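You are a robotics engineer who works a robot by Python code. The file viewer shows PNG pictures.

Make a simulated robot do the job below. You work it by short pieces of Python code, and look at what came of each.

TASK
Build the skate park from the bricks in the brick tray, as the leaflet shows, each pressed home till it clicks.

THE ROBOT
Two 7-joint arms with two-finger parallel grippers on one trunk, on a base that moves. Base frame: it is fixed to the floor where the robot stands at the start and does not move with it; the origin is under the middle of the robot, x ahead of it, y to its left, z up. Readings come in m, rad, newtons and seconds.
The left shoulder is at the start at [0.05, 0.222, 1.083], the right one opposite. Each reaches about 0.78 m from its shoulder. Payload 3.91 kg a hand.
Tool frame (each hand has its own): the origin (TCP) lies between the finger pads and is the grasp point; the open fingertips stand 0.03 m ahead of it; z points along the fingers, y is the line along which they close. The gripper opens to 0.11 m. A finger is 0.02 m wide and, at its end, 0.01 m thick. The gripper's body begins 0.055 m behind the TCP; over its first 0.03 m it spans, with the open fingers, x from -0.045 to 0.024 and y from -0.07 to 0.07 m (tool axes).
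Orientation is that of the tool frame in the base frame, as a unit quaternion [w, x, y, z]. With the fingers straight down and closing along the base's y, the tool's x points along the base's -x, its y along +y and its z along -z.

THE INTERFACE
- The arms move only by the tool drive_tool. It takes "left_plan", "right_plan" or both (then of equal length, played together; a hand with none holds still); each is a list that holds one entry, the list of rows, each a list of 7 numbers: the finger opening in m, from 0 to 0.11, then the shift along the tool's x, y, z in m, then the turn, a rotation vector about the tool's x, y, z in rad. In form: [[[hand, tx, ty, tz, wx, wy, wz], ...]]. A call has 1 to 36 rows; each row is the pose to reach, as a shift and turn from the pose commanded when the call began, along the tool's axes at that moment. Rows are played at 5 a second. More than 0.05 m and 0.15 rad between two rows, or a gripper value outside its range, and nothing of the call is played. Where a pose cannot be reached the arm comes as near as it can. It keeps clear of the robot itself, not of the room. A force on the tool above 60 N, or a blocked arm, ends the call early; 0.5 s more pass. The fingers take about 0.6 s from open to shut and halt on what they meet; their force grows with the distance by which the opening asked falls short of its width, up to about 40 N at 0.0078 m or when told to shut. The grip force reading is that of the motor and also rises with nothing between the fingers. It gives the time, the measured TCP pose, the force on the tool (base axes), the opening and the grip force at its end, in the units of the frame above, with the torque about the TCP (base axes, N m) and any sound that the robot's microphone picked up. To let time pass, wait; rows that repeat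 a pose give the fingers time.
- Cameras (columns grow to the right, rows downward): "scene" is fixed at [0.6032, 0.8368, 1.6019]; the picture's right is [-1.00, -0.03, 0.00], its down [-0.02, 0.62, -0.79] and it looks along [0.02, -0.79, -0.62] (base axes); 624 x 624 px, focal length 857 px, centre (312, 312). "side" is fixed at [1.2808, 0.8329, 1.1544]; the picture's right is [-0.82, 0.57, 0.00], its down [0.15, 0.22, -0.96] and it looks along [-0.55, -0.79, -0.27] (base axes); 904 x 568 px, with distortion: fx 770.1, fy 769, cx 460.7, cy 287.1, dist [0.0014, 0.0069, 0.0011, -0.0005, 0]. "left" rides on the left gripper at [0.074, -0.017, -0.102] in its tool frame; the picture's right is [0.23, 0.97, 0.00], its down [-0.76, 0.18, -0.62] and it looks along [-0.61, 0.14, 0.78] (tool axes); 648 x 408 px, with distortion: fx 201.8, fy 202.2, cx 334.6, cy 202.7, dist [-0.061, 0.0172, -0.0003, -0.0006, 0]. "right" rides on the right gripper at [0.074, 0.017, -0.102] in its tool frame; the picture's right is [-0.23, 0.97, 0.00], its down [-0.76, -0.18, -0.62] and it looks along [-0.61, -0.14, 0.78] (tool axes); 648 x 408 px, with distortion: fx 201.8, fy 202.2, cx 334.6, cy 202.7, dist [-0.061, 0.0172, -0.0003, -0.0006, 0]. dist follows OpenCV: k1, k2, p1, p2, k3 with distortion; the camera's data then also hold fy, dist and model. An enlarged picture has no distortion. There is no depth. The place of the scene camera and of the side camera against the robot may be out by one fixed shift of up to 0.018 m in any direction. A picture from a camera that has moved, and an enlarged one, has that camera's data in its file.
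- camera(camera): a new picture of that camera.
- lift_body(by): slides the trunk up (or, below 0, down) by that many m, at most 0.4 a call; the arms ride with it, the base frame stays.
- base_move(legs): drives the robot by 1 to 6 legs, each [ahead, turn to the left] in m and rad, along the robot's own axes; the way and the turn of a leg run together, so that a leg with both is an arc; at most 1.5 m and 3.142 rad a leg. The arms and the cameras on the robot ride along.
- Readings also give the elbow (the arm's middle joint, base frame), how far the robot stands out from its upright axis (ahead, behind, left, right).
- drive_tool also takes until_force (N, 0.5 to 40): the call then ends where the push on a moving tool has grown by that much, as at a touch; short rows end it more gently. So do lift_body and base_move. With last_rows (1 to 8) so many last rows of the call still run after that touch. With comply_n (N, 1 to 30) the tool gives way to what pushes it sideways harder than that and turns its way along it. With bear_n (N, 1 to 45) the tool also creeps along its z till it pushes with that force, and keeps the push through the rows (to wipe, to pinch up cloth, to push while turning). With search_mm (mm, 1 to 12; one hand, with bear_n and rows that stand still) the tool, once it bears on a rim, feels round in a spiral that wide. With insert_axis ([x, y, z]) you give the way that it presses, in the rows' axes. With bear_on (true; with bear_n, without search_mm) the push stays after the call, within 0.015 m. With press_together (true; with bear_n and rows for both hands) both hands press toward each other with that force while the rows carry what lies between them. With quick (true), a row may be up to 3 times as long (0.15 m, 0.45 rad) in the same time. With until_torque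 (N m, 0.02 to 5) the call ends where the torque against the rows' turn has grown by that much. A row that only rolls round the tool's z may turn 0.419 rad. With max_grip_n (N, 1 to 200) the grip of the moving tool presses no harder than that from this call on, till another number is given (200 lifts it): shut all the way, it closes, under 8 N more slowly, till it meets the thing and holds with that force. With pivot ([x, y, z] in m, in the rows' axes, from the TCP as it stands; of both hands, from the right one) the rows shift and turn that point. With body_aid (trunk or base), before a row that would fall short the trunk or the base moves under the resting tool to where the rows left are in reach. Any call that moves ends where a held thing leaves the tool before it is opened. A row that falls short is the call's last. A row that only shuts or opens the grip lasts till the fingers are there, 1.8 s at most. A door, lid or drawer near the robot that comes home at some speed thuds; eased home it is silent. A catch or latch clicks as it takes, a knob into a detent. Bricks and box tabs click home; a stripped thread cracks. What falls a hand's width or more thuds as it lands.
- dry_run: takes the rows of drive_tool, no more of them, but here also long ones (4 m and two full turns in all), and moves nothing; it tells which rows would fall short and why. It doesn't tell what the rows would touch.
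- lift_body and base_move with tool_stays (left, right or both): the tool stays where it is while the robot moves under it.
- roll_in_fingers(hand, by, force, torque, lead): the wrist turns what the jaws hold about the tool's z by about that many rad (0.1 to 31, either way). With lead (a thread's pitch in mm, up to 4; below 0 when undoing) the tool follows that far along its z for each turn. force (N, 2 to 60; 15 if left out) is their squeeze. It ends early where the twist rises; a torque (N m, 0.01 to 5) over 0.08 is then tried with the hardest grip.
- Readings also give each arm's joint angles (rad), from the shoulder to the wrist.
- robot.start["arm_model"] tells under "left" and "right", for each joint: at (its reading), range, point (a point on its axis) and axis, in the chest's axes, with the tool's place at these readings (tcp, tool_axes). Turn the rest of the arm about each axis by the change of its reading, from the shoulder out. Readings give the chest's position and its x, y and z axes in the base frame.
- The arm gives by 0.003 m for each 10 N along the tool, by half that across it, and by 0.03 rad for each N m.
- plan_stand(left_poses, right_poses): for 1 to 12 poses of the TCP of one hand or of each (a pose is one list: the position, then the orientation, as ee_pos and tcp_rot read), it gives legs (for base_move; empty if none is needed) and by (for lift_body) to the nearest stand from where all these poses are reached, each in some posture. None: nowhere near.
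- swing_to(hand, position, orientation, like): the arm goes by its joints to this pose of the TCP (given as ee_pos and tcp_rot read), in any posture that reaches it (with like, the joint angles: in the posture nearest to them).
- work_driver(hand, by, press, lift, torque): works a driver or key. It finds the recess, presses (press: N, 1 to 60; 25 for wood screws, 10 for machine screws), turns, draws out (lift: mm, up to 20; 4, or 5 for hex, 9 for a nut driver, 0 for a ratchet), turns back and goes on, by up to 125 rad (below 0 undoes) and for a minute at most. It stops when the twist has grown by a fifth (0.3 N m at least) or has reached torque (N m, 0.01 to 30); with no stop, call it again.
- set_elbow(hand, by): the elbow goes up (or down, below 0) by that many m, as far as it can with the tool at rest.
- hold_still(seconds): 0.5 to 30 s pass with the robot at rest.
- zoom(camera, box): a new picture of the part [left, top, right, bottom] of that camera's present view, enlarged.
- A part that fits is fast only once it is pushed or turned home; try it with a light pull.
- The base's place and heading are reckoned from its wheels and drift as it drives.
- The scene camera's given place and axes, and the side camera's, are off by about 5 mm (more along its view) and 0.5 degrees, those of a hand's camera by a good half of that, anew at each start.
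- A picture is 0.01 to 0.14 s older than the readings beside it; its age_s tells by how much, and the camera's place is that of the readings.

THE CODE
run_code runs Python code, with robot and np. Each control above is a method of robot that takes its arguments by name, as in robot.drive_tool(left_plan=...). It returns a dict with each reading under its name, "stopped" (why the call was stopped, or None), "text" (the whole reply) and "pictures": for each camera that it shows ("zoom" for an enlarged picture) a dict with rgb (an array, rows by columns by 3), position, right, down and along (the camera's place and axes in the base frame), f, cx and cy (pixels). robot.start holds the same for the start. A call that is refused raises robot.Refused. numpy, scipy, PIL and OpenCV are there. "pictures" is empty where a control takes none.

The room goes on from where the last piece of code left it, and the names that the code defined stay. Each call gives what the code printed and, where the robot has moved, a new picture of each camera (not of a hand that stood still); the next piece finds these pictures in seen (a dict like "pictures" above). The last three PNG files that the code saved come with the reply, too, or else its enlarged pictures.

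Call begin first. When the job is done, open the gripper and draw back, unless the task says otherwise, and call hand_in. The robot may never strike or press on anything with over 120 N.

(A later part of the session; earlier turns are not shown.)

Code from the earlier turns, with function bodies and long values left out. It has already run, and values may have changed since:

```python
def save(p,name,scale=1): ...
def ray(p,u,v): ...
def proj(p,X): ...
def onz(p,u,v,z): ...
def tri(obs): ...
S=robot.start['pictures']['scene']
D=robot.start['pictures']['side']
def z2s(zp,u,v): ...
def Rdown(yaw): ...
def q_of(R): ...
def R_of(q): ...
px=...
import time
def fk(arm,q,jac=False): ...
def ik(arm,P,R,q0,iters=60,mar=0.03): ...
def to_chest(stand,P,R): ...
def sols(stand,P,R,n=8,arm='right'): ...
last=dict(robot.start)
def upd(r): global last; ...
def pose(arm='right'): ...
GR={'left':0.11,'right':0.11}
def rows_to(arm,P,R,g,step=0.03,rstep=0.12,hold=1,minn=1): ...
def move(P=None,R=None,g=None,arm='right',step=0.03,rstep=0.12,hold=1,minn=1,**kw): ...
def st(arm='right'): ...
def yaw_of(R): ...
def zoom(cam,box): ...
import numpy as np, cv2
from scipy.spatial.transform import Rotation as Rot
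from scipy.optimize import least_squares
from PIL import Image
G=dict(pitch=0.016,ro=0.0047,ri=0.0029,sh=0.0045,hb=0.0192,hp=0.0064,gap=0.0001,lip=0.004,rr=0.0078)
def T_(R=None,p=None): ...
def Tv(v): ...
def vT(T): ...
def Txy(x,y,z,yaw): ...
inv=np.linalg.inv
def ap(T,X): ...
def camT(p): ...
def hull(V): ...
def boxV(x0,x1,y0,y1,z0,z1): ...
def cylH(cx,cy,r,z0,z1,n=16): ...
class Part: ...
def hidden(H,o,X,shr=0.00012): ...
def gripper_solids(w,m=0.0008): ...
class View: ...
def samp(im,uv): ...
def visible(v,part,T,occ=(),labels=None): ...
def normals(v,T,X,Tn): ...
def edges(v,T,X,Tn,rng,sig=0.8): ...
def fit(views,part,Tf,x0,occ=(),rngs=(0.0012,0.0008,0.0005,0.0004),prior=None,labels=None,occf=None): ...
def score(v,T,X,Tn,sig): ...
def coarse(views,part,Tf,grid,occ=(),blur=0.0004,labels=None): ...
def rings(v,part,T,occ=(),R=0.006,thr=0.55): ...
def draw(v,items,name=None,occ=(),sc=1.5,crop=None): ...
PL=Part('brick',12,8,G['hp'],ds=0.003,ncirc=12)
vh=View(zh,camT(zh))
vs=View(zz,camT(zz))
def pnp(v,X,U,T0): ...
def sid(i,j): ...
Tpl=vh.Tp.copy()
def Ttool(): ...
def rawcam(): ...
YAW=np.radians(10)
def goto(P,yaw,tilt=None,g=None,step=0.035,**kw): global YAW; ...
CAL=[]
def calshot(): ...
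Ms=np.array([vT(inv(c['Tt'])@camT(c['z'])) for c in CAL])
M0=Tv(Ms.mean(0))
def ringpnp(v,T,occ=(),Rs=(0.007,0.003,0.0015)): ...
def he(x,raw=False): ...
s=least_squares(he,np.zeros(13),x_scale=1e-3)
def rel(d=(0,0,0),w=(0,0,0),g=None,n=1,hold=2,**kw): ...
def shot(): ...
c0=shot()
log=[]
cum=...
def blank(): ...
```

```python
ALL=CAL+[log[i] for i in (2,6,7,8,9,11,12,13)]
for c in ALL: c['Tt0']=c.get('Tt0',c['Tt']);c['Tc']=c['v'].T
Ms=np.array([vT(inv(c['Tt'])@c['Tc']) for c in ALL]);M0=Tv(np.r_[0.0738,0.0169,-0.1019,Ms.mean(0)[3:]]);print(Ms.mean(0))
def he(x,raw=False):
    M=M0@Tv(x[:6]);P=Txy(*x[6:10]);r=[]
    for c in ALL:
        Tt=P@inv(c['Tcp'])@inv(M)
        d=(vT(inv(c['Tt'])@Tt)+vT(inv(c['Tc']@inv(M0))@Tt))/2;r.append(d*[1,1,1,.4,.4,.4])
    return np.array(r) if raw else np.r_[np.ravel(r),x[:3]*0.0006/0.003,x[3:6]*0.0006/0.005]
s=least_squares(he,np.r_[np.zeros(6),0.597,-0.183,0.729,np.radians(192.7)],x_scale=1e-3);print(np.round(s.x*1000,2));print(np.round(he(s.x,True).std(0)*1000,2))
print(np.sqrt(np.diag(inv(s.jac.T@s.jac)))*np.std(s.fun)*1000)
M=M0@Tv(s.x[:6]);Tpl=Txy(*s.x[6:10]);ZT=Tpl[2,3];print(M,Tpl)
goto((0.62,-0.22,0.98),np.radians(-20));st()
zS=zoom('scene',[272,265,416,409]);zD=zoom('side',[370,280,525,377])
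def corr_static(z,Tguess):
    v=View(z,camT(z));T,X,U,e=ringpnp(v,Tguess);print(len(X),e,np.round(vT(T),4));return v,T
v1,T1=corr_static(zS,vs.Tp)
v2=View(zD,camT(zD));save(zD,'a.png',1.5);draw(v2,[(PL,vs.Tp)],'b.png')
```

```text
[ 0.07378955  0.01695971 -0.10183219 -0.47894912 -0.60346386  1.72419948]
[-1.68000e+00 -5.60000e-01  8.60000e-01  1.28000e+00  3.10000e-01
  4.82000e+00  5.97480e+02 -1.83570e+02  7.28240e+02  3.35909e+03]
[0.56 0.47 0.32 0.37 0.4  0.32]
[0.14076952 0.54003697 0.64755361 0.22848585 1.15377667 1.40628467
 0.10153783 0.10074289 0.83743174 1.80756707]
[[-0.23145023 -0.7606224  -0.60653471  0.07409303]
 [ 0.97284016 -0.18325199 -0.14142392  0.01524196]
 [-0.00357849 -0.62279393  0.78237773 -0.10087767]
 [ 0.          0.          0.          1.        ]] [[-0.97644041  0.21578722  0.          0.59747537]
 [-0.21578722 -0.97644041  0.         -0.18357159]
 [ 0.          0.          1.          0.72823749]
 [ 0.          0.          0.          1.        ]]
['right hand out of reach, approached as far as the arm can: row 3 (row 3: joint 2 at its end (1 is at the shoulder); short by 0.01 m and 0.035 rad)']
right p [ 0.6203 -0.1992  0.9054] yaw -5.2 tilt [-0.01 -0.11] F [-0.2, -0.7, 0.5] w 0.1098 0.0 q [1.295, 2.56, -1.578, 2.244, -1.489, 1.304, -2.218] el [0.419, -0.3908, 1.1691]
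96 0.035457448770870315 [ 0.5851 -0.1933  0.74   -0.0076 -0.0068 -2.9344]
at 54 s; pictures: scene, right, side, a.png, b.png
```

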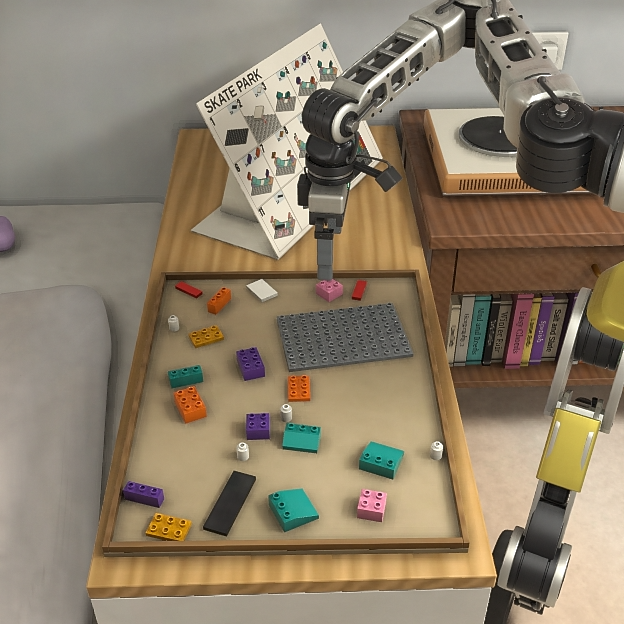

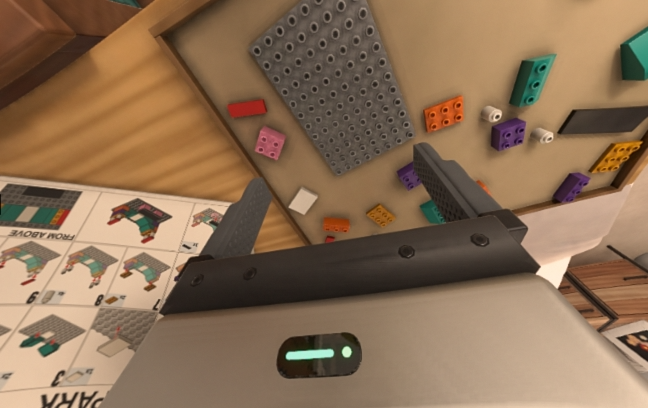

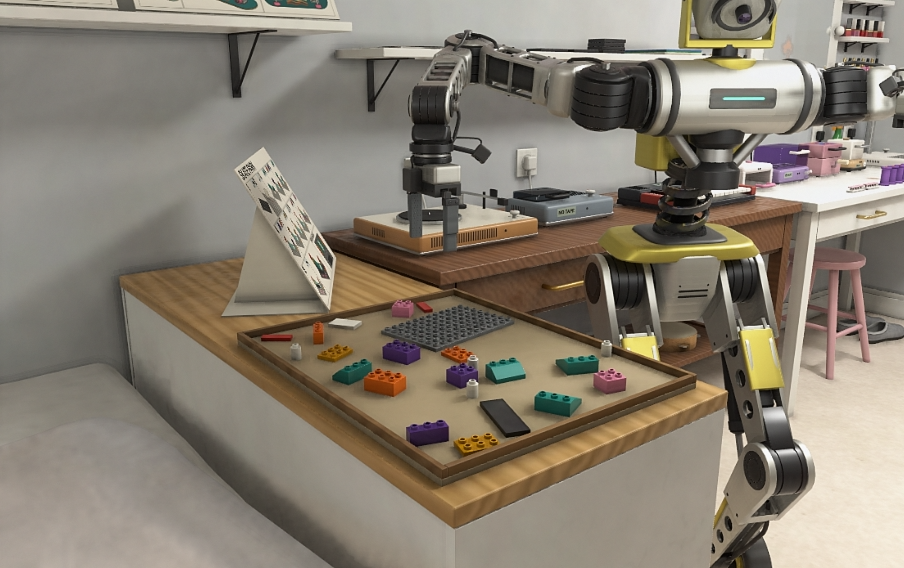

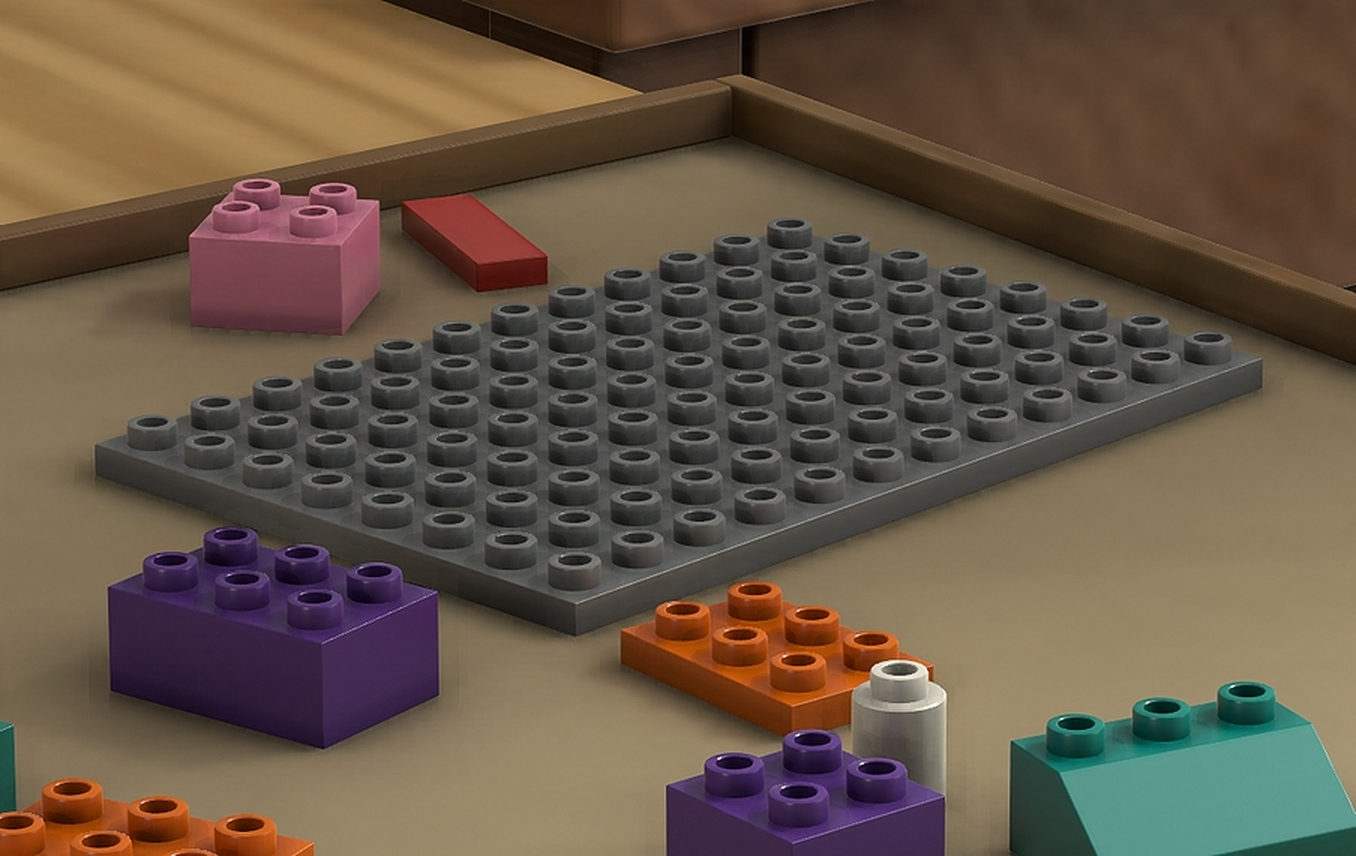

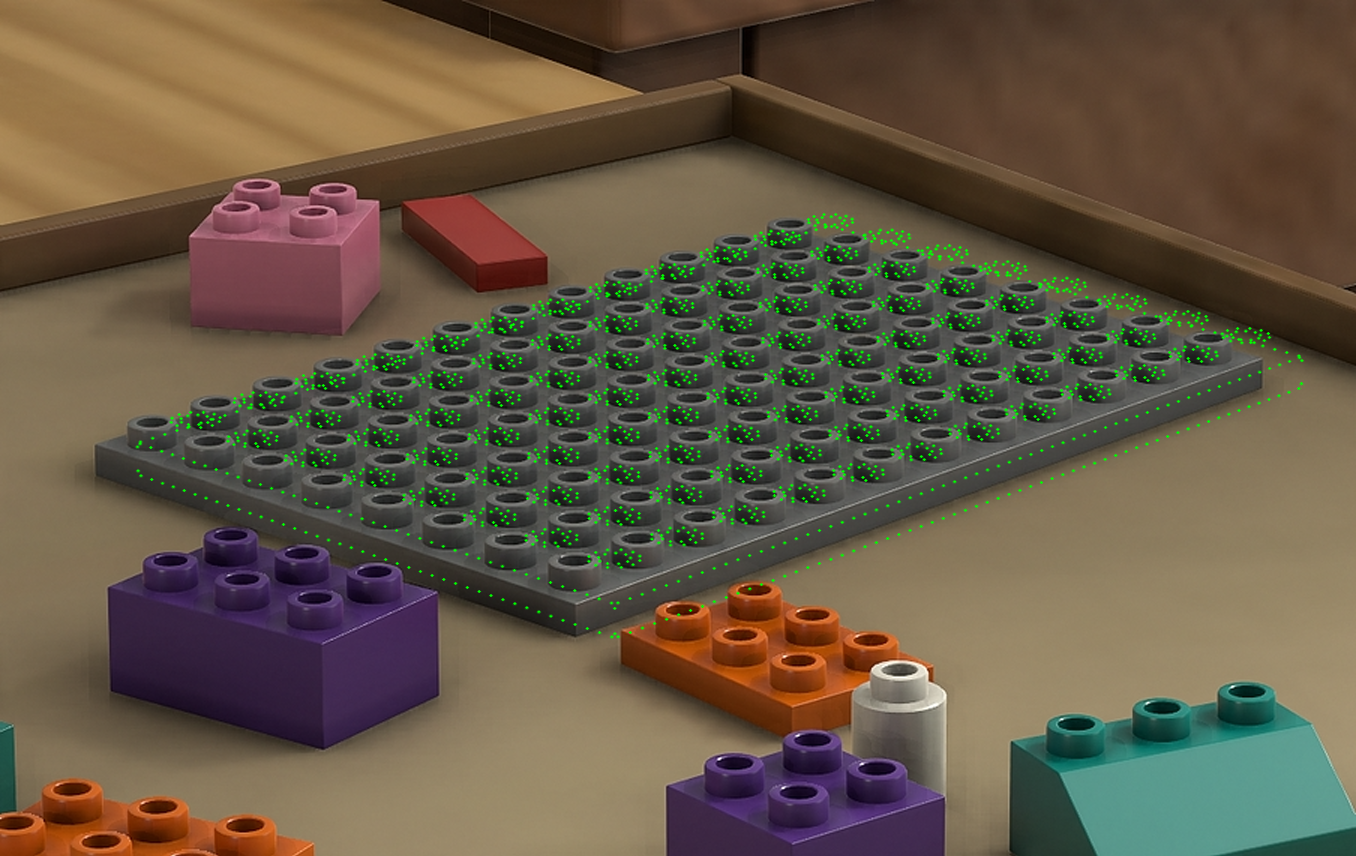

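```python
T2,e=pnp(v2,np.array([sid(0,0),sid(0,7),sid(11,7),sid(11,0)]),np.array([[574,560],[152,423],[789,225],[1208,340]])/1.5,vs.Tp);print(e)
T2,X,U,e=ringpnp(v2,T2,Rs=(0.003,0.0015));print(len(X),e,vT(T2))
TS=Tpl@inv(T1)@v1.T; TD=Tpl@inv(T2)@v2.T
def sview(cam,Pw,half=0.07):
    """zoom of a fixed camera around world point"""
    p=S if cam=='scene' else D;T=TS if cam=='scene' else TD
    q=dict(p);q.update(position=T[:3,3],right=T[:3,0],down=T[:3,1],along=T[:3,2])
    u=proj(q,Pw);h=max(half*p['f']/np.linalg.norm(np.array(Pw)-T[:3,3]),52 if cam=='scene' else 47.5)
    hx=h if cam=='scene' else h*904/568
    Hh,Ww=p['rgb'].shape[:2];u=np.clip(u,[hx,h],[Ww-hx,Hh-h])
    return View(zoom(cam,[u[0]-hx,u[1]-h,u[0]+hx,u[1]+h]),T)
v1.T=TS;v2.T=TD
# geometry from residuals of labelled edges
def geomfit(items,keys,rg=0.0006):
    x0=np.array([G[k] for k in keys])
    for it in range(3):
        rows=[];b=[];W=[]
        for vv,args,T in items:
            pt=Part(*args())
            for v in vv:
                ol=ap(inv(T),v.T[:3,3]);Xa,Ta,La=pt.pts(ol);X,Tn,L=visible(v,pt,T)
                idx=[np.argmin(np.abs(Xa-x).sum(1)) for x in X]
                e,n,w,off=edges(v,T,X,Tn,rg);u0=v.pr(ap(T,X));J=[]
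                for k in keys:
                    G[k]+=1e-7;Xb=Part(*args()).pts(ol)[0];G[k]-=1e-7
                    J.append(((v.pr(ap(T,Xb[idx]))-u0)*n).sum(1)/1e-7 if len(Xb)==len(Xa) else 0*w)
                rows.append(np.array(J).T*w[:,None]);b.append(((e-u0)*n).sum(1)*w)
        A=np.vstack(rows);b=np.concatenate(b)
        s=least_squares(lambda x:A@x-b,np.zeros(len(keys)),loss='cauchy',f_scale=0.5,x_scale=1e-3)
        yield dict(zip(keys,np.round(s.x*1000,3)));return
for v in (v1,v2,):
    X,Tn,L=visible(v,PL,Tpl);e,n,w,off=edges(v,Tpl,X,Tn,0.0008)
    for lab in ['top','bot']:
        for nm,sel in [('i0',X[:,0]<-0.0955),('i11',X[:,0]>0.0955),('j0',X[:,1]<-0.0635),('j7',X[:,1]>0.0635)]:
            k=(L==lab)&sel&(w>0.2)
            if k.sum()>5:
                d=(e[k]-v.pr(ap(Tpl,X[k])));print(lab,nm,np.round(np.median(d,0),2),k.sum())
    print('px/mm',v.f/np.linalg.norm(v.T[:3,3]-Tpl[:3,3])/1000)
draw(v2,[(PL,Tpl)],'b.png')
```

```text
0.2690508798412452
96 0.03660150600458678 [ 5.95798418e-01 -1.91044592e-01  7.41987168e-01 -2.02541069e-03
 -5.09795779e-03 -2.92676694e+00]
top i0 [ 0.35 -0.08] 42
top i11 [-0.02  0.01] 42
top j0 [-0.07 -0.57] 63
top j7 [-0.05 -0.41] 63
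bot i0 [ 0.48 -0.11] 42
bot j0 [-0.17 -1.38] 63
px/mm 2.765624799977842
top i0 [ 0.35 -1.06] 42
top i11 [ 0.09 -0.32] 42
top j0 [-0.2  -0.56] 63
top j7 [-0.1  -0.33] 63
bot i0 [ 0.44 -1.29] 41
bot j0 [-0.53 -1.45] 63
px/mm 3.4591039073633096
at 54 s; pictures: b.png
```

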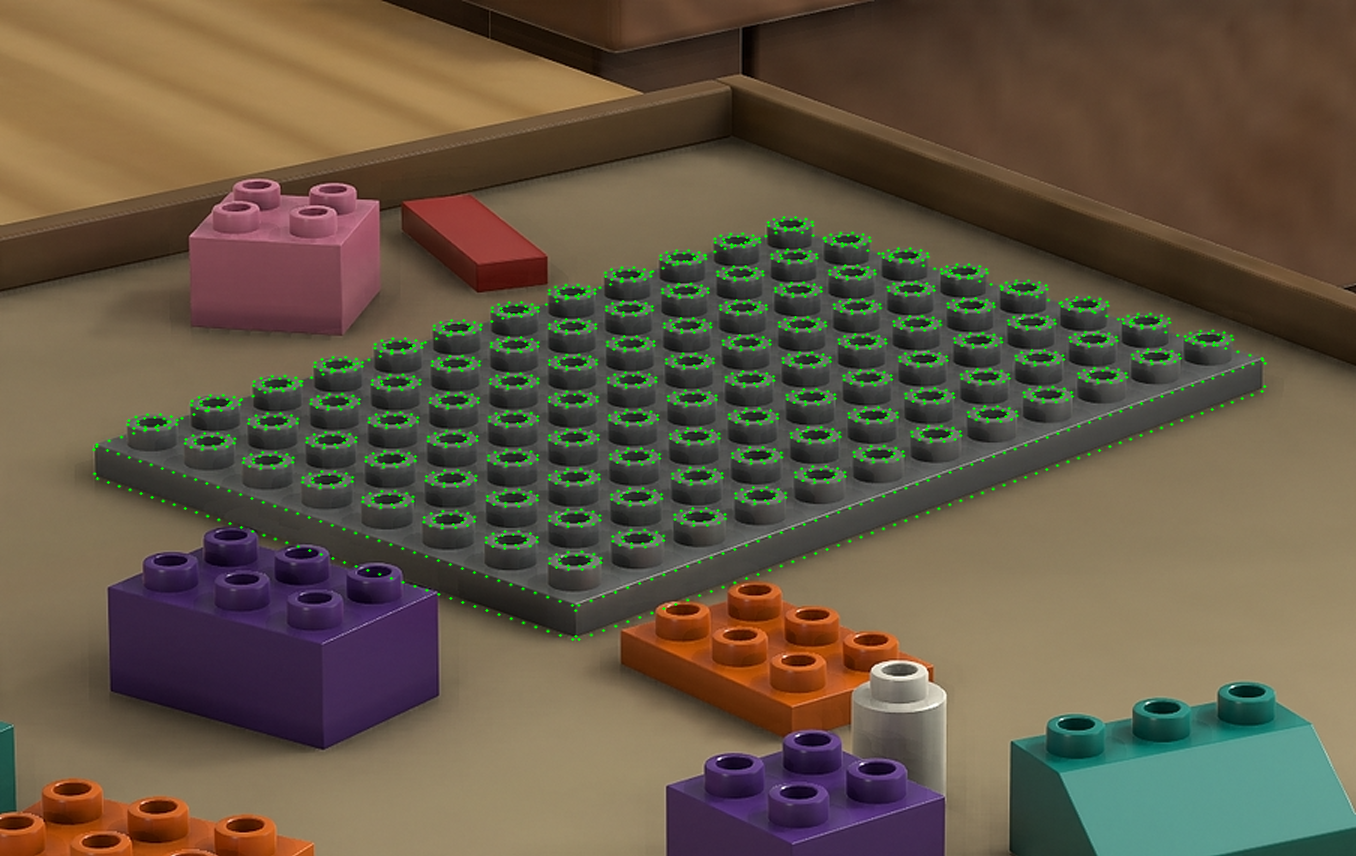

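```python
G['gap']=0.0002
PL=Part('brick',12,8,G['hp'],ds=0.003,ncirc=12)
hb,hp=G['hb'],G['hp']
SPEC={'red1':('tile',1,3,hp),'red2':('tile',1,3,hp),'or13':('brick',1,3,hb),'pur13':('brick',1,3,hb),'wtile':('tile',2,3,hp),'pink1':('brick',2,2,hb),'pink2':('brick',2,2,hb),'pur22':('brick',2,2,hb),
'r1':('round',1,1,hb),'r2':('round',1,1,hb),'r3':('round',1,1,hb),'r4':('round',1,1,hb),'yel1':('brick',2,3,hp),'yel2':('brick',2,3,hp),'orplate':('brick',2,3,hp),'pur23':('brick',2,3,hb),'or23':('brick',2,3,hb),
's2a':('slope',2,3,hb),'s2b':('slope',2,3,hb),'s3a':('slope',3,3,hb),'s3b':('slope',3,3,hb),'black':('tile',6,2,hp)}
PT={k:Part(*s) for k,s in SPEC.items()}
vS=View(S,TS);POSE={};VW={}
t0=time.time()
for k,pt in PT.items():
    u,v_,h=px[k];c=vS.onz(u,v_,ZT+h)
    vv=[sview('scene',c),sview('side',c,0.05)];VW[k]=vv
    best=(-1,None)
    yr=360 if pt.kind=='slope' else 1 if pt.kind=='round' else 90 if pt.nx==pt.ny else 180
    for yw in np.radians(np.arange(0,yr,6)):
        grid=[(c[0]+dx,c[1]+dy,yw) for dx in np.arange(-6,7,1.5)*1e-3 for dy in np.arange(-9,10,1.5)*1e-3]
        x,sc=coarse(vv,pt,lambda x:Txy(x[0],x[1],ZT,x[2]),grid,blur=0.0008)
        n=sum(min(400,len(visible(w,pt,Txy(c[0],c[1],ZT,yw))[0])) for w in vv)
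        if sc.max()/n>best[0]:best=(sc.max()/n,x)
    x=best[1]
    x,q,_=fit(vv,pt,lambda x:Txy(x[0],x[1],x[2],x[3]),[x[0],x[1],ZT,x[2]],rngs=(0.002,0.0012,0.0008,0.0005),prior=lambda y:np.array([(y[3]-x[2])*1e-1]))
    POSE[k]=Txy(*x);print(k,np.round(x[:3],4),round((x[2]-ZT)*1000,2),round(np.degrees(x[3]),1),q)
print(time.time()-t0)
def crop(v,items,c,half=0.04,occ=(),size=260):
    im=draw(v,items,occ=occ,sc=1.5);u=v.pr(np.array(c))*1.5;h=half*1.5*v.f/np.linalg.norm(v.T[:3,3]-c)
    A=np.array([[size/2/h,0,size/2-u[0]*size/2/h],[0,size/2/h,size/2-u[1]*size/2/h]])
    return cv2.warpAffine(im,A,(size,size),flags=cv2.INTER_AREA)
ims=[crop(VW[k][0],[(PT[k],POSE[k])],POSE[k][:3,3]+[0,0,0.008]) for k in PT]+[np.zeros((260,260,3),np.uint8)]*2
Image.fromarray(np.vstack([np.hstack(ims[i*6:i*6+6]) for i in range(4)])).save('a.png')
```

```text
red1 [ 0.8572 -0.2942  0.7287] 0.48 56.4 [(159, 0.69), (159, 0.96)]
red2 [ 0.5721 -0.3031  0.7285] 0.3 167.7 [(159, 0.94), (159, 0.96)]
or13 [ 0.8009 -0.2583  0.7282] -0.03 155.1 [(316, 0.67), (308, 0.82)]
pur13 [0.8465 0.1446 0.7285] 0.23 75.6 [(327, 0.74), (303, 0.56)]
wtile [ 0.7347 -0.2971  0.7285] 0.23 37.8 [(201, 0.95), (201, 0.81)]
pink1 [ 0.6221 -0.2952  0.7282] -0.05 44.8 [(360, 0.7), (345, 0.84)]
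pink2 [0.5578 0.1519 0.7286] 0.4 79.8 [(376, 0.78), (348, 0.67)]
pur22 [0.7123 0.0214 0.7285] 0.27 4.8 [(373, 0.84), (349, 0.65)]
r1 [ 0.8655 -0.1966  0.7282] 0.0 0.3 [(127, 0.87), (128, 0.74)]
r2 [ 0.6753 -0.0052  0.7284] 0.14 0.5 [(129, 0.82), (127, 0.72)]
r3 [0.7285 0.0686 0.7284] 0.19 0.4 [(130, 0.89), (127, 0.78)]
r4 [0.4706 0.0576 0.7284] 0.12 2.0 [(130, 0.82), (128, 0.76)]
yel1 [ 0.8112 -0.1745  0.7284] 0.15 117.7 [(459, 0.86), (440, 0.66)]
yel2 [0.8074 0.1908 0.7285] 0.23 77.1 [(481, 0.77), (452, 0.57)]
orplate [ 0.6604 -0.0625  0.7285] 0.28 4.3 [(471, 0.9), (440, 0.67)]
pur23 [ 0.7349 -0.1066  0.7284] 0.17 19.8 [(501, 0.87), (473, 0.68)]
or23 [ 0.8123 -0.0177  0.7284] 0.17 27.5 [(498, 0.84), (472, 0.62)]
s2a [ 0.8295 -0.0821  0.7285] 0.22 288.8 [(336, 0.64), (320, 0.59)]
s2b [0.6512 0.0409 0.7288] 0.54 82.7 [(376, 0.59), (361, 0.51)]
s3a [0.5434 0.0707 0.7287] 0.42 250.2 [(429, 0.48), (350, 0.45)]
s3b [0.6556 0.157  0.7285] 0.26 208.8 [(438, 0.56), (348, 0.58)]
black [0.7365 0.1483 0.7291] 0.83 73.0 [(321, 0.65), (321, 0.65)]
106.55277061462402
at 54 s; pictures: a.png
```

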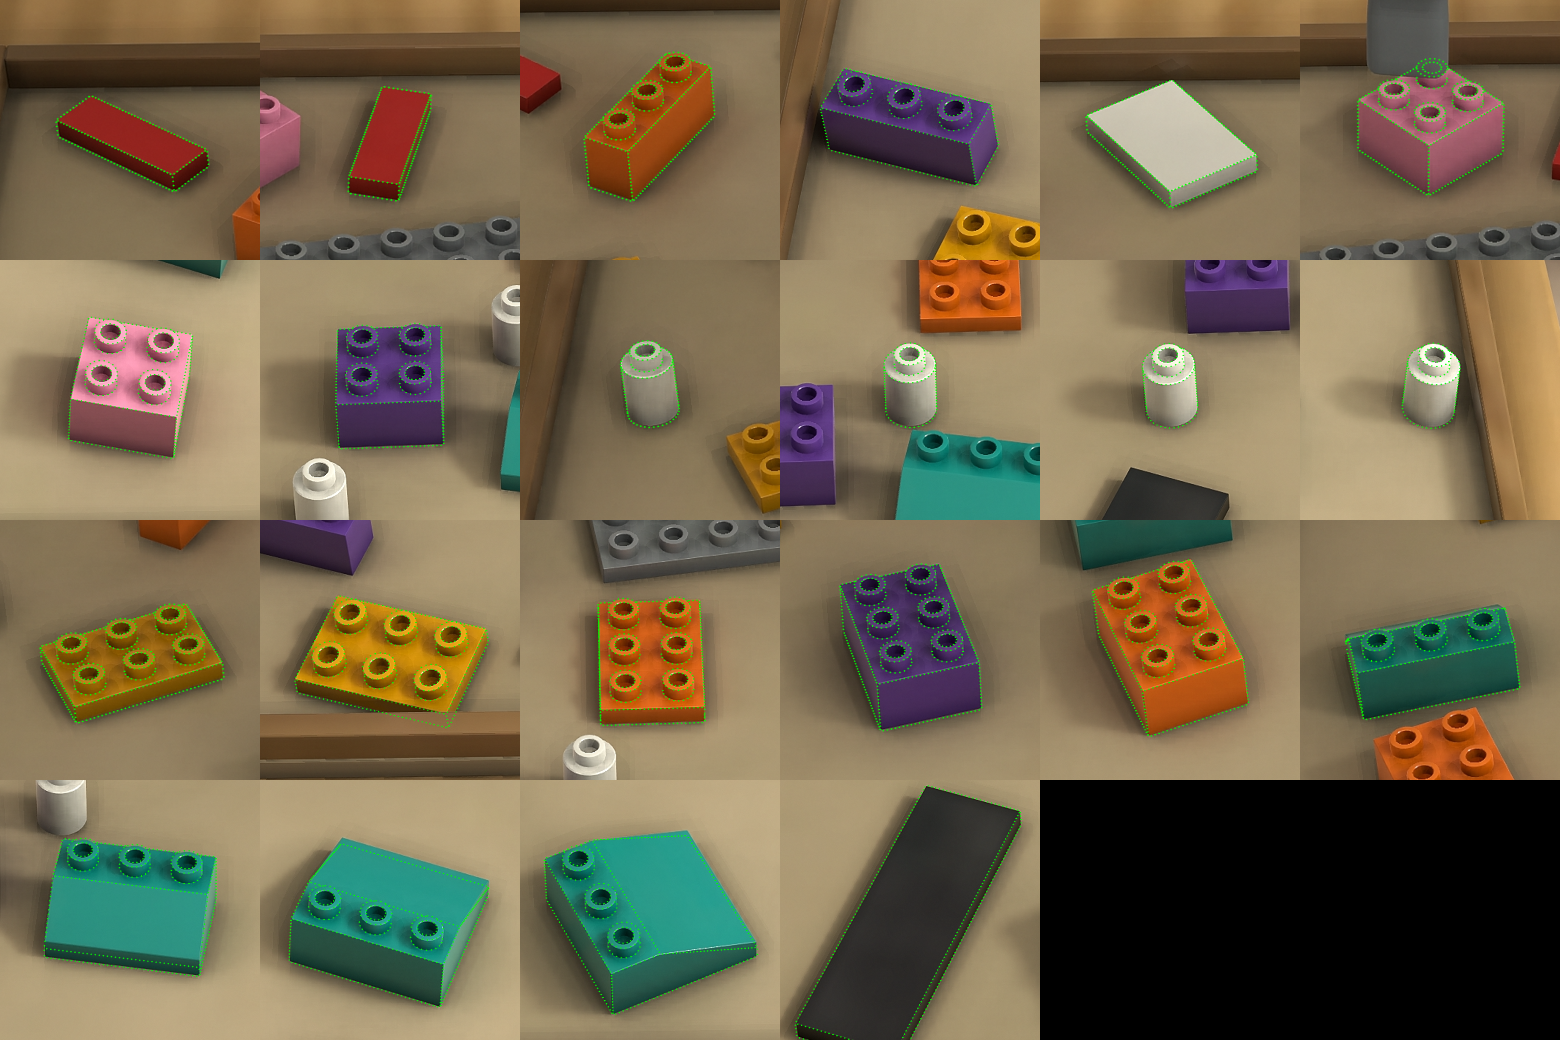

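```python
G['lip']=0.0064
PT={k:Part(*s) for k,s in SPEC.items()}
PLACED={}  # name -> T in plate frame
HELD=None; Ttp=None
def occ_placed(skip=None): return [(Tpl@T,PT[k].sol) for k,T in PLACED.items() if k!=skip]
def hview(box=(200,40,460,220)):
    z=zoom('right',box);Tc=camT(z)
    Ta=Tc@inv(M0);Tb=Ttool();Tt=Ta@Tv(0.5*vT(inv(Ta)@Tb))
    v=View(z,Tt@M);v.Tt=Tt;return v
def fatten(sols,m): 
    return [np.c_[H[:,:3],H[:,3]-m] for H in sols]
def occ_all(Tt,m=0.004):
    o=[(T,fatten(s,m)) for T,s in occ_placed()]+[(Tt,gripper_solids(last['right_grip_width'],m))]
    if HELD:o.append((Tt@Ttp,fatten(PT[HELD].sol,m+0.001)))
    return o
def plate_update(Tt=None,verbose=True,R=0.004):
    global Tpl
    v=sview('scene',Tpl[:3,3],0.11);occ=occ_all(Ttool() if Tt is None else Tt)
    x=np.array([*Tpl[:2,3],np.arctan2(Tpl[1,0],Tpl[0,0])]);x0=x.copy()
    for R_ in (R,0.0015):
        X,U=rings(v,PL,Txy(x[0],x[1],ZT,x[2]),occ,R=R_)
        s=least_squares(lambda x:(v.pr(ap(Txy(x[0],x[1],ZT,x[2]),X))-U).ravel(),x,loss='cauchy',f_scale=0.5,x_scale=1e-3);x=s.x
    Tpl=Txy(x[0],x[1],ZT,x[2])
    if verbose and (np.abs(x-x0)[:2].max()>1e-4 or abs(x[2]-x0[2])>0.002 or len(X)<15):print('plate moved',np.round((x-x0)[:2]*1000,2),round(np.degrees(x[2]-x0[2]),2),len(X),round(np.median(np.abs(s.fun)),2))
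    return v
def tool_by_plate(box=(200,10,460,200)):
    v=hview(box);T,X,U,e=ringpnp(v,Tpl,occ_all(v.Tt),Rs=(0.005,0.002))
    v.T=Tpl@inv(T)@v.T;Tr=v.Tt;v.Tt=v.T@inv(M);v.n=len(X);v.e=e
    if len(X)<8 or e>0.3 or np.linalg.norm(v.Tt[:3,3]-Tr[:3,3])>0.004:print('plate fit doubtful',len(X),e,v.Tt[:3,3]-Tr[:3,3])
    return v
PSI0=np.arctan2(Tpl[1,0],Tpl[0,0])%(2*np.pi)-np.pi;print(np.degrees(PSI0))
c=ap(Tpl,[0,0,0])
goto((c[0],c[1],ZT+0.03+0.025),PSI0,g=0.002)
v=tool_by_plate();print(v.Tt[:3,3],v.n,v.e)
r=rel((0,0,-0.02),n=10,until_force=2.5,hold=0);print(r['text'])
upd(robot.hold_still(seconds=0.6));st()
v=tool_by_plate();print('tip above stud tops',v.Tt[2,3]-0.03-(ZT+hp+G['sh']))
tip=ap(v.Tt,[0,0,0.03]);ims=[]
for vv in [sview('scene',tip),sview('side',tip,0.05),v]:
    im=cv2.resize(vv.rgb.astype(np.uint8),None,fx=1.5,fy=1.5,interpolation=cv2.INTER_CUBIC);w=last['right_grip_width']
    for X in boxV(-0.01,0.01,-w/2-0.01,w/2+0.01,0.008,0.03):
        u=(vv.pr(ap(v.Tt,X))+0.5)*1.5-0.5;cv2.circle(im,(int(round(u[0])),int(round(u[1]))),2,(0,255,0),-1)
    u=(vv.pr(tip+[0,0,0.01])*1.5).astype(int);ims.append(im[max(0,u[1]-200):,max(0,u[0]-200):][:400,:400])
Image.fromarray(np.hstack([np.pad(i,((0,400-i.shape[0]),(0,400-i.shape[1]),(0,0))) for i in ims])).save('a.png')
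rel((0,0,0.04));
```

```text
12.461715912441294
[ 0.59585839 -0.18509299  0.78428704] 53 0.060473676464567916
STOP: stopped in row 8 (right hand): the force on the tool changed by as much as was asked; the commanded pose now lies on the row's line, as far along as the tool got
t: 57.9
left_ee_pos: [0.0309, 0.2759, 1.0115]
left_tcp_rot: [-0.001, -0.549, 0.836, 0.0]
left_ft_force: [0.3, 0.0, 0.0]
left_ft_torque: [0.03, -0.01, 0.0]
left_grip_width: 0.02
left_grasp_force: 0.0
left_joint angles: [1.796, 1.15, -1.377, 2.405, 1.934, -1.766, 1.3]
left_elbow: [-0.2499, 0.2973, 1.1416]
right_ee_pos: [0.5986, -0.1863, 0.768]
right_tcp_rot: [-0.002, -0.11, 0.994, -0.003]
right_ft_force: [0.3, -0.2, 0.0]
right_ft_torque: [0.02, 0.0, 0.02]
right_grip_width: 0.0
right_grasp_force: 30.4
right_joint angles: [1.321, 2.328, -2.094, 2.201, -1.88, 0.913, -2.269]
right_elbow: [0.4783, -0.374, 1.1416]
right joints allow a turn about the tool's z of: [5.411, -0.873]
trunk travel left (down, up): [-0.346, 0.136]
robot x, y, heading: [0.1201, -0.0641, 1.158]
stands out: [0.323, 0.293, 0.545, 0.537]
chest position: [0.121, -0.0671, 1.1049]
chest axes: [[0.3986, 0.9171, 0.0], [-0.9171, 0.3986, 0.0], [0.0, 0.0, 1.0]]
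stopped in row 8 (right hand): the force on the tool changed by as much as was asked; the commanded pose now lies on the row's line, as far along as the tool got
right p [ 0.5986 -0.1863  0.768 ] yaw 12.6 tilt [-0.19 -0.37] F [1.2, 0.5, 0.6] w 0.0 31.0 q [1.321, 2.328, -2.094, 2.201, -1.88, 0.913, -2.269] el [0.4783, -0.374, 1.1416]
tip above stud tops 0.0005960605924046902
at 59 s; pictures: scene, right, side, a.png
```

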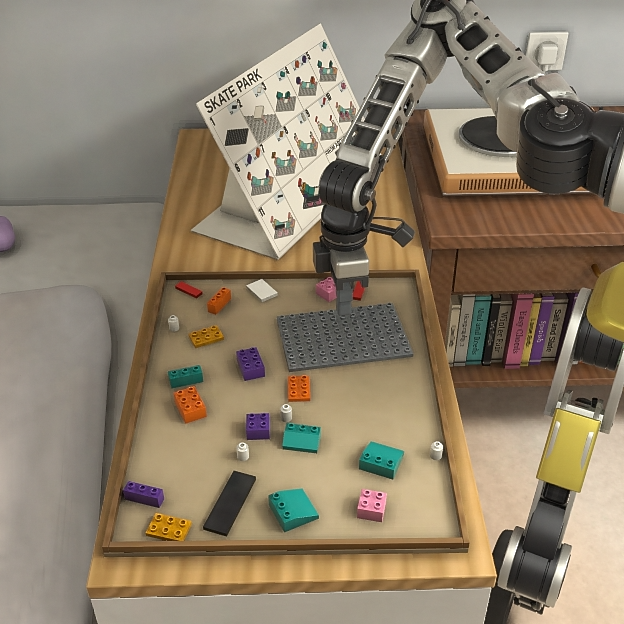

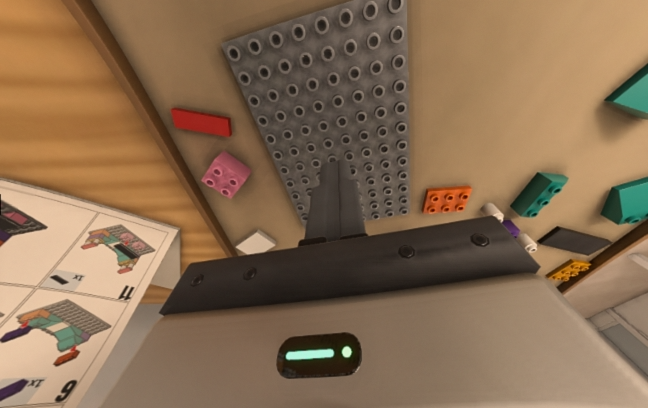

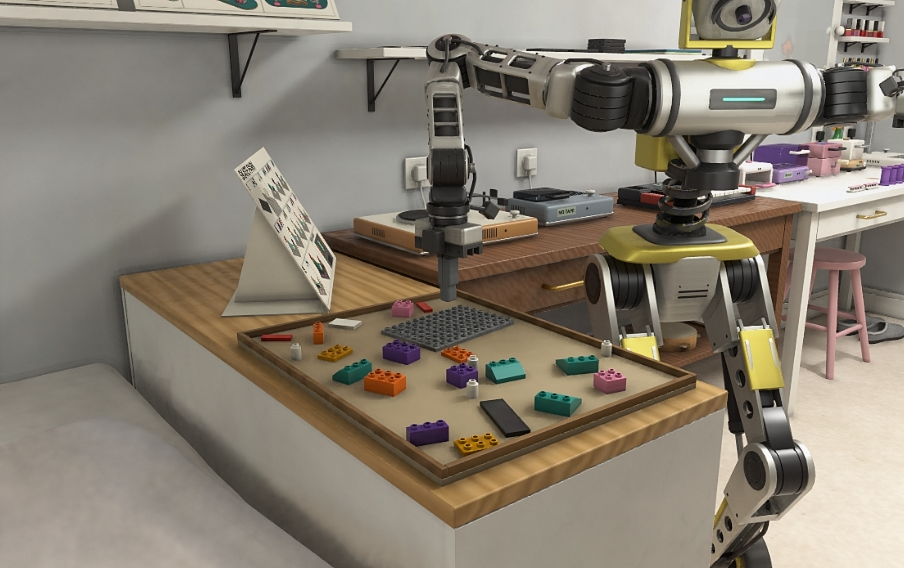

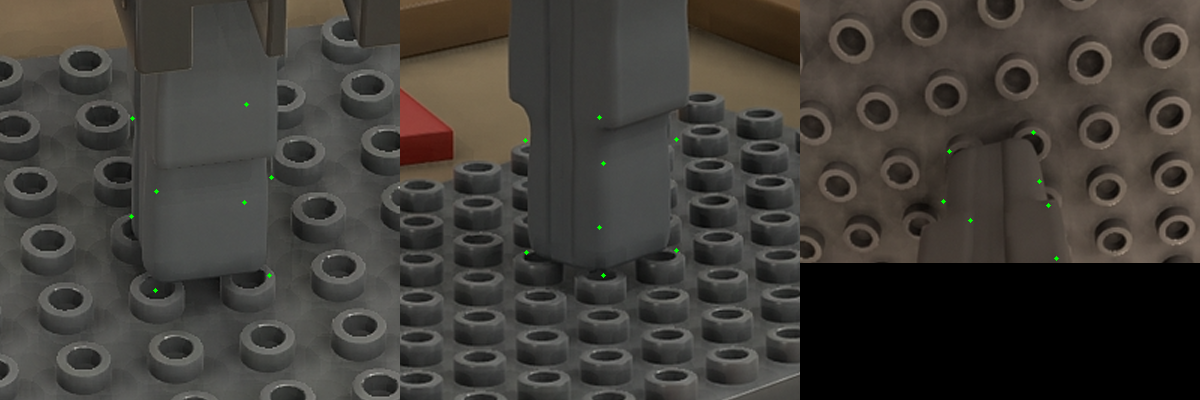

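```python
FLIP=T_(np.diag([-1.,1,-1]))
def yawT(T): return np.arctan2(T[1,0],T[0,0])
def hview_at(Pw,half=0.045):
    q=dict(robot.start['pictures']['right']);Tc=Ttool()@M;q.update(position=Tc[:3,3],right=Tc[:3,0],down=Tc[:3,1],along=Tc[:3,2])
    u=proj(q,Pw);h=max(34,half*0.85*q['f']/np.linalg.norm(np.array(Pw)-Tc[:3,3]));hx=h*648/408
    u=np.clip(u,[hx,h],[648-hx,408-h]);return hview((u[0]-hx,u[1]-h,u[0]+hx,u[1]+h))
def look_part(k,Tg=None,search=0.003):
    pt=PT[k];Tg=POSE[k] if Tg is None else Tg
    v=hview_at(Tg[:3,3]+[0,0,pt.h/2],max(pt.a,pt.b)+0.018);occ=[(v.Tt,gripper_solids(last['right_grip_width']+0.001,0.0015))]
    x0=np.r_[Tg[:3,3],yawT(Tg)];Tf=lambda x:Txy(*x)
    g=np.arange(-search,search+1e-6,0.0005)
    x,_=coarse([v],pt,Tf,[x0+[a,b,c,0] for a in g for b in g for c in (-0.001,0,0.001)],occ,blur=0.0004)
    x,q,_=fit([v],pt,Tf,x,occ,rngs=(0.0012,0.0007,0.0004,0.0003),prior=lambda y:np.array([(y[3]-x0[3])*(300 if pt.kind=='round' else 30),(y[2]-x0[2])*500]))
    v.occ=occ;v.q=q;return v,Txy(*x)
def err_to(Tt,Tgoal):
    return Tgoal[:3,3]-Tt[:3,3],Rot.from_matrix(Tgoal[:3,:3]@Tt[:3,:3].T).as_rotvec()
ZTR=ZT+0.03+0.095
def transit(P,psi,z=None,g=None):
    z=ZTR if z is None else z;p,R=pose()
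    if p[2]<z-0.004:move([p[0],p[1],z],None,step=0.025,hold=0)
    r=goto([P[0],P[1],z],psi,g=g,hold=0)
    if 'out of reach' in r['text'] or r['stopped']:raise RuntimeError('transit failed')
    if P[2]<z-0.002:r=goto(P,psi,step=0.02,hold=2)
    if 'out of reach' in r['text'] or r['stopped']:raise RuntimeError('transit failed')
GOAL={}
def approach(k,psi_deg,tipz,w,clear=0.006,off=(0,0),z=None):
    pt=PT[k];th=yawT(POSE[k]);psi=np.radians(psi_deg)
    if pt.kind!='round':psi=th+np.round((psi-th)/(np.pi/2))*np.pi/2
    Tl=Txy(off[0],off[1],tipz+0.03,psi-th)@FLIP;GOAL.update(k=k,Tl=Tl,psi=psi)
    up=pt.h+0.0045+0.008-tipz;P=(POSE[k]@Tl)[:3,3]+[0,0,up]
    transit(P,psi,z,g=w+2*clear)
    for it in range(3):
        v,T=look_part(k);d,w_=err_to(v.Tt,T@Tl);d[2]+=up
        print('above: err mm',np.round(d*1000,1),'deg',np.round(np.degrees(w_),2),v.q)
        if np.abs(d[:2]).max()<0.0008 and np.abs(w_).max()<0.01:break
        if np.abs(d).max()>0.006:raise RuntimeError('big error')
        rel(d,w_)
    GOAL['down']=d-[0,0,up];GOAL['w']=w_
    return v,T
def three(items,c,v,occ=(),half=0.045,name='a.png',size=440,vs=None):
    vs=vs or [sview('scene',c),sview('side',c,0.05)]
    Image.fromarray(np.hstack([crop(x,items,c,half,occ,size) for x in vs+[v]])).save(name)
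v,T=approach('wtile',-142,0.0022,0.048,z=ZT+0.03+0.06);st()
three([(PT['wtile'],T)],T[:3,3]+[0,0,0.01],v,v.occ)
```

```text
above: err mm [-0.4 -1.5  1.3] deg [-0.15  0.04 -0.36] [(174, 0.99)]
above: err mm [-0.5 -0.5  0.2] deg [-0.04  0.06  0.12] [(174, 0.99)]
right p [ 0.7354 -0.2965  0.7776] yaw -142.4 tilt [0. 0.] F [0.4, -0.4, 0.5] w 0.0599 0.1 q [1.395, 2.255, -2.002, 1.524, -1.407, 1.011, -0.298] el [0.4987, -0.3608, 1.1184]
at 67 s; pictures: scene, right, side, a.png
```

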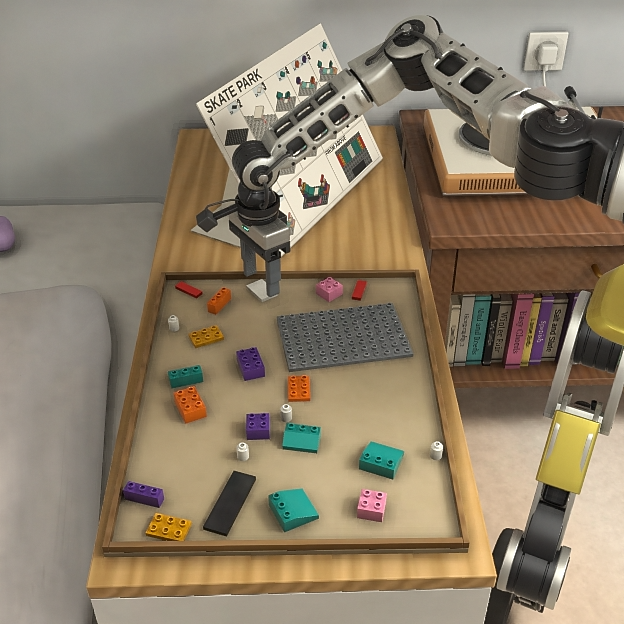

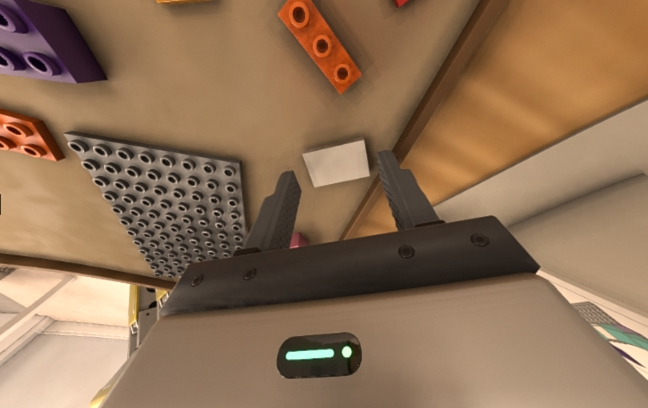

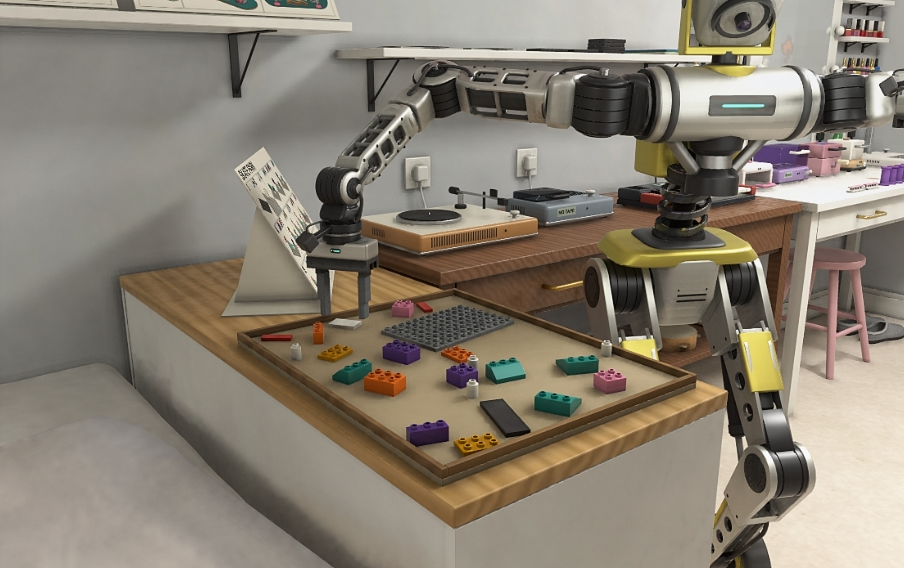

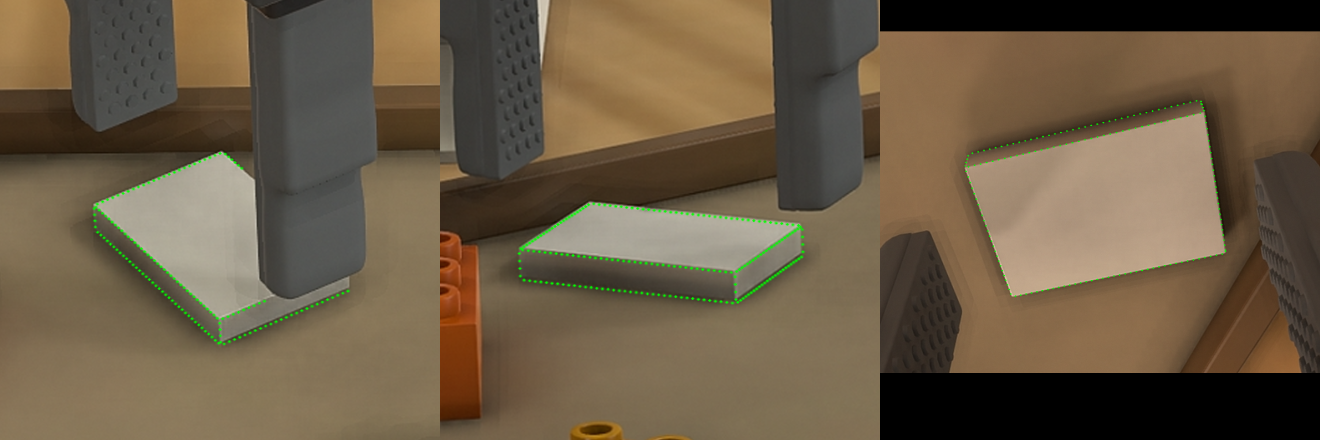

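```python
def held_fit(v,k,T0,extra=(),occ_more=(),search=0.0015,tight=False):
    """pose of the held part (world, as v's frame), 6 dof, from the hand view (+ extra views)"""
    pt=PT[k];w=2*abs(GOAL['hw']);occ=[(v.Tt,gripper_solids(w-0.0004,0.0008))]+list(occ_more);vv=[v]+list(extra)
    Tf=lambda x:T0@Tv(x);x=np.zeros(6)
    if search:
        g=np.arange(-search,search+1e-6,0.0005)
        x,_=coarse(vv,pt,Tf,[[a,b,c,0,0,0] for a in g for b in g for c in g],occ,blur=0.0003)
    x,q,_=fit(vv,pt,Tf,x,occ,rngs=(0.0008,0.0005,0.0004,0.0003) if search else (0.0005,0.0003),prior=lambda y:np.r_[y[3:5]*30,y[5]*(1000 if pt.kind=='round' else 30),y[:3]*200])
    v.occ=occ;v.q=q;return Tf(x)
def grab(lift=0.03,grip=None):
    global HELD,Ttp
    k=GOAL['k'];pt=PT[k];Tl=GOAL['Tl']
    r=rel(GOAL['down']+[0,0,0.0015],GOAL['w'],n=4,until_force=4)
    if r['stopped']:raise RuntimeError('touched on the way down')
    v,T=look_part(k,search=0.002);d,w_=err_to(v.Tt,T@Tl);print('down: err mm',np.round(d*1000,1),'deg',np.round(np.degrees(w_),2),v.q)
    if np.abs(d).max()>0.004:raise RuntimeError('big error')
    rel(d,w_,until_force=4)
    v,T=look_part(k,search=0.001);d,w_=err_to(v.Tt,T@Tl);print('final: err mm',np.round(d*1000,1),'deg',np.round(np.degrees(w_),2),v.q)
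    Ttp0=inv(v.Tt)@T
    r=rel(g=0.0,hold=3,**({'max_grip_n':grip} if grip else {}));print('grip',r['right_grip_width'],r['right_grasp_force'],r['right_ft_force'])
    GOAL['hw']=pt.a if (pt.kind=='round' or abs(Tl[0,1])>0.7) else pt.b
    r=rel((0,0,lift),n=3);print('lifted',r['right_grip_width'],r['right_grasp_force'],[l for l in r['text'].split('\n') if 'sound' in l or 'hear' in l])
    Ttp0[1,3]=inv(Tl)[1,3];v=hview_at((Ttool()@Ttp0)[:3,3]+[0,0,pt.h/2],max(pt.a,pt.b)+0.015)
    T=held_fit(v,k,v.Tt@Ttp0);HELD=k;Ttp=inv(v.Tt)@T
    print('in hand vs plan (mm, mrad)',np.round(vT(Tl@Ttp)*1000,1),v.q)
    return v,T
v,T=grab();three([(PT['wtile'],T)],T[:3,3]+[0,0,0.01],v,v.occ)
```

```text
STOP: stopped in row 4 (right hand): the force on the tool changed by as much as was asked; the commanded pose now lies on the row's line, as far along as the tool got
Traceback (most recent call last):
  File "code22", line 27, in <module>
    v,T=grab();three([(PT['wtile'],T)],T[:3,3]+[0,0,0.01],v,v.occ)
        ~~~~^^
  File "code22", line 14, in grab
    if r['stopped']:raise RuntimeError('touched on the way down')
                    ^^^^^^^^^^^^^^^^^^^^^^^^^^^^^^^^^^^^^^^^^^^^^
RuntimeError: touched on the way down
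at 68 s; pictures: scene, right, side
```

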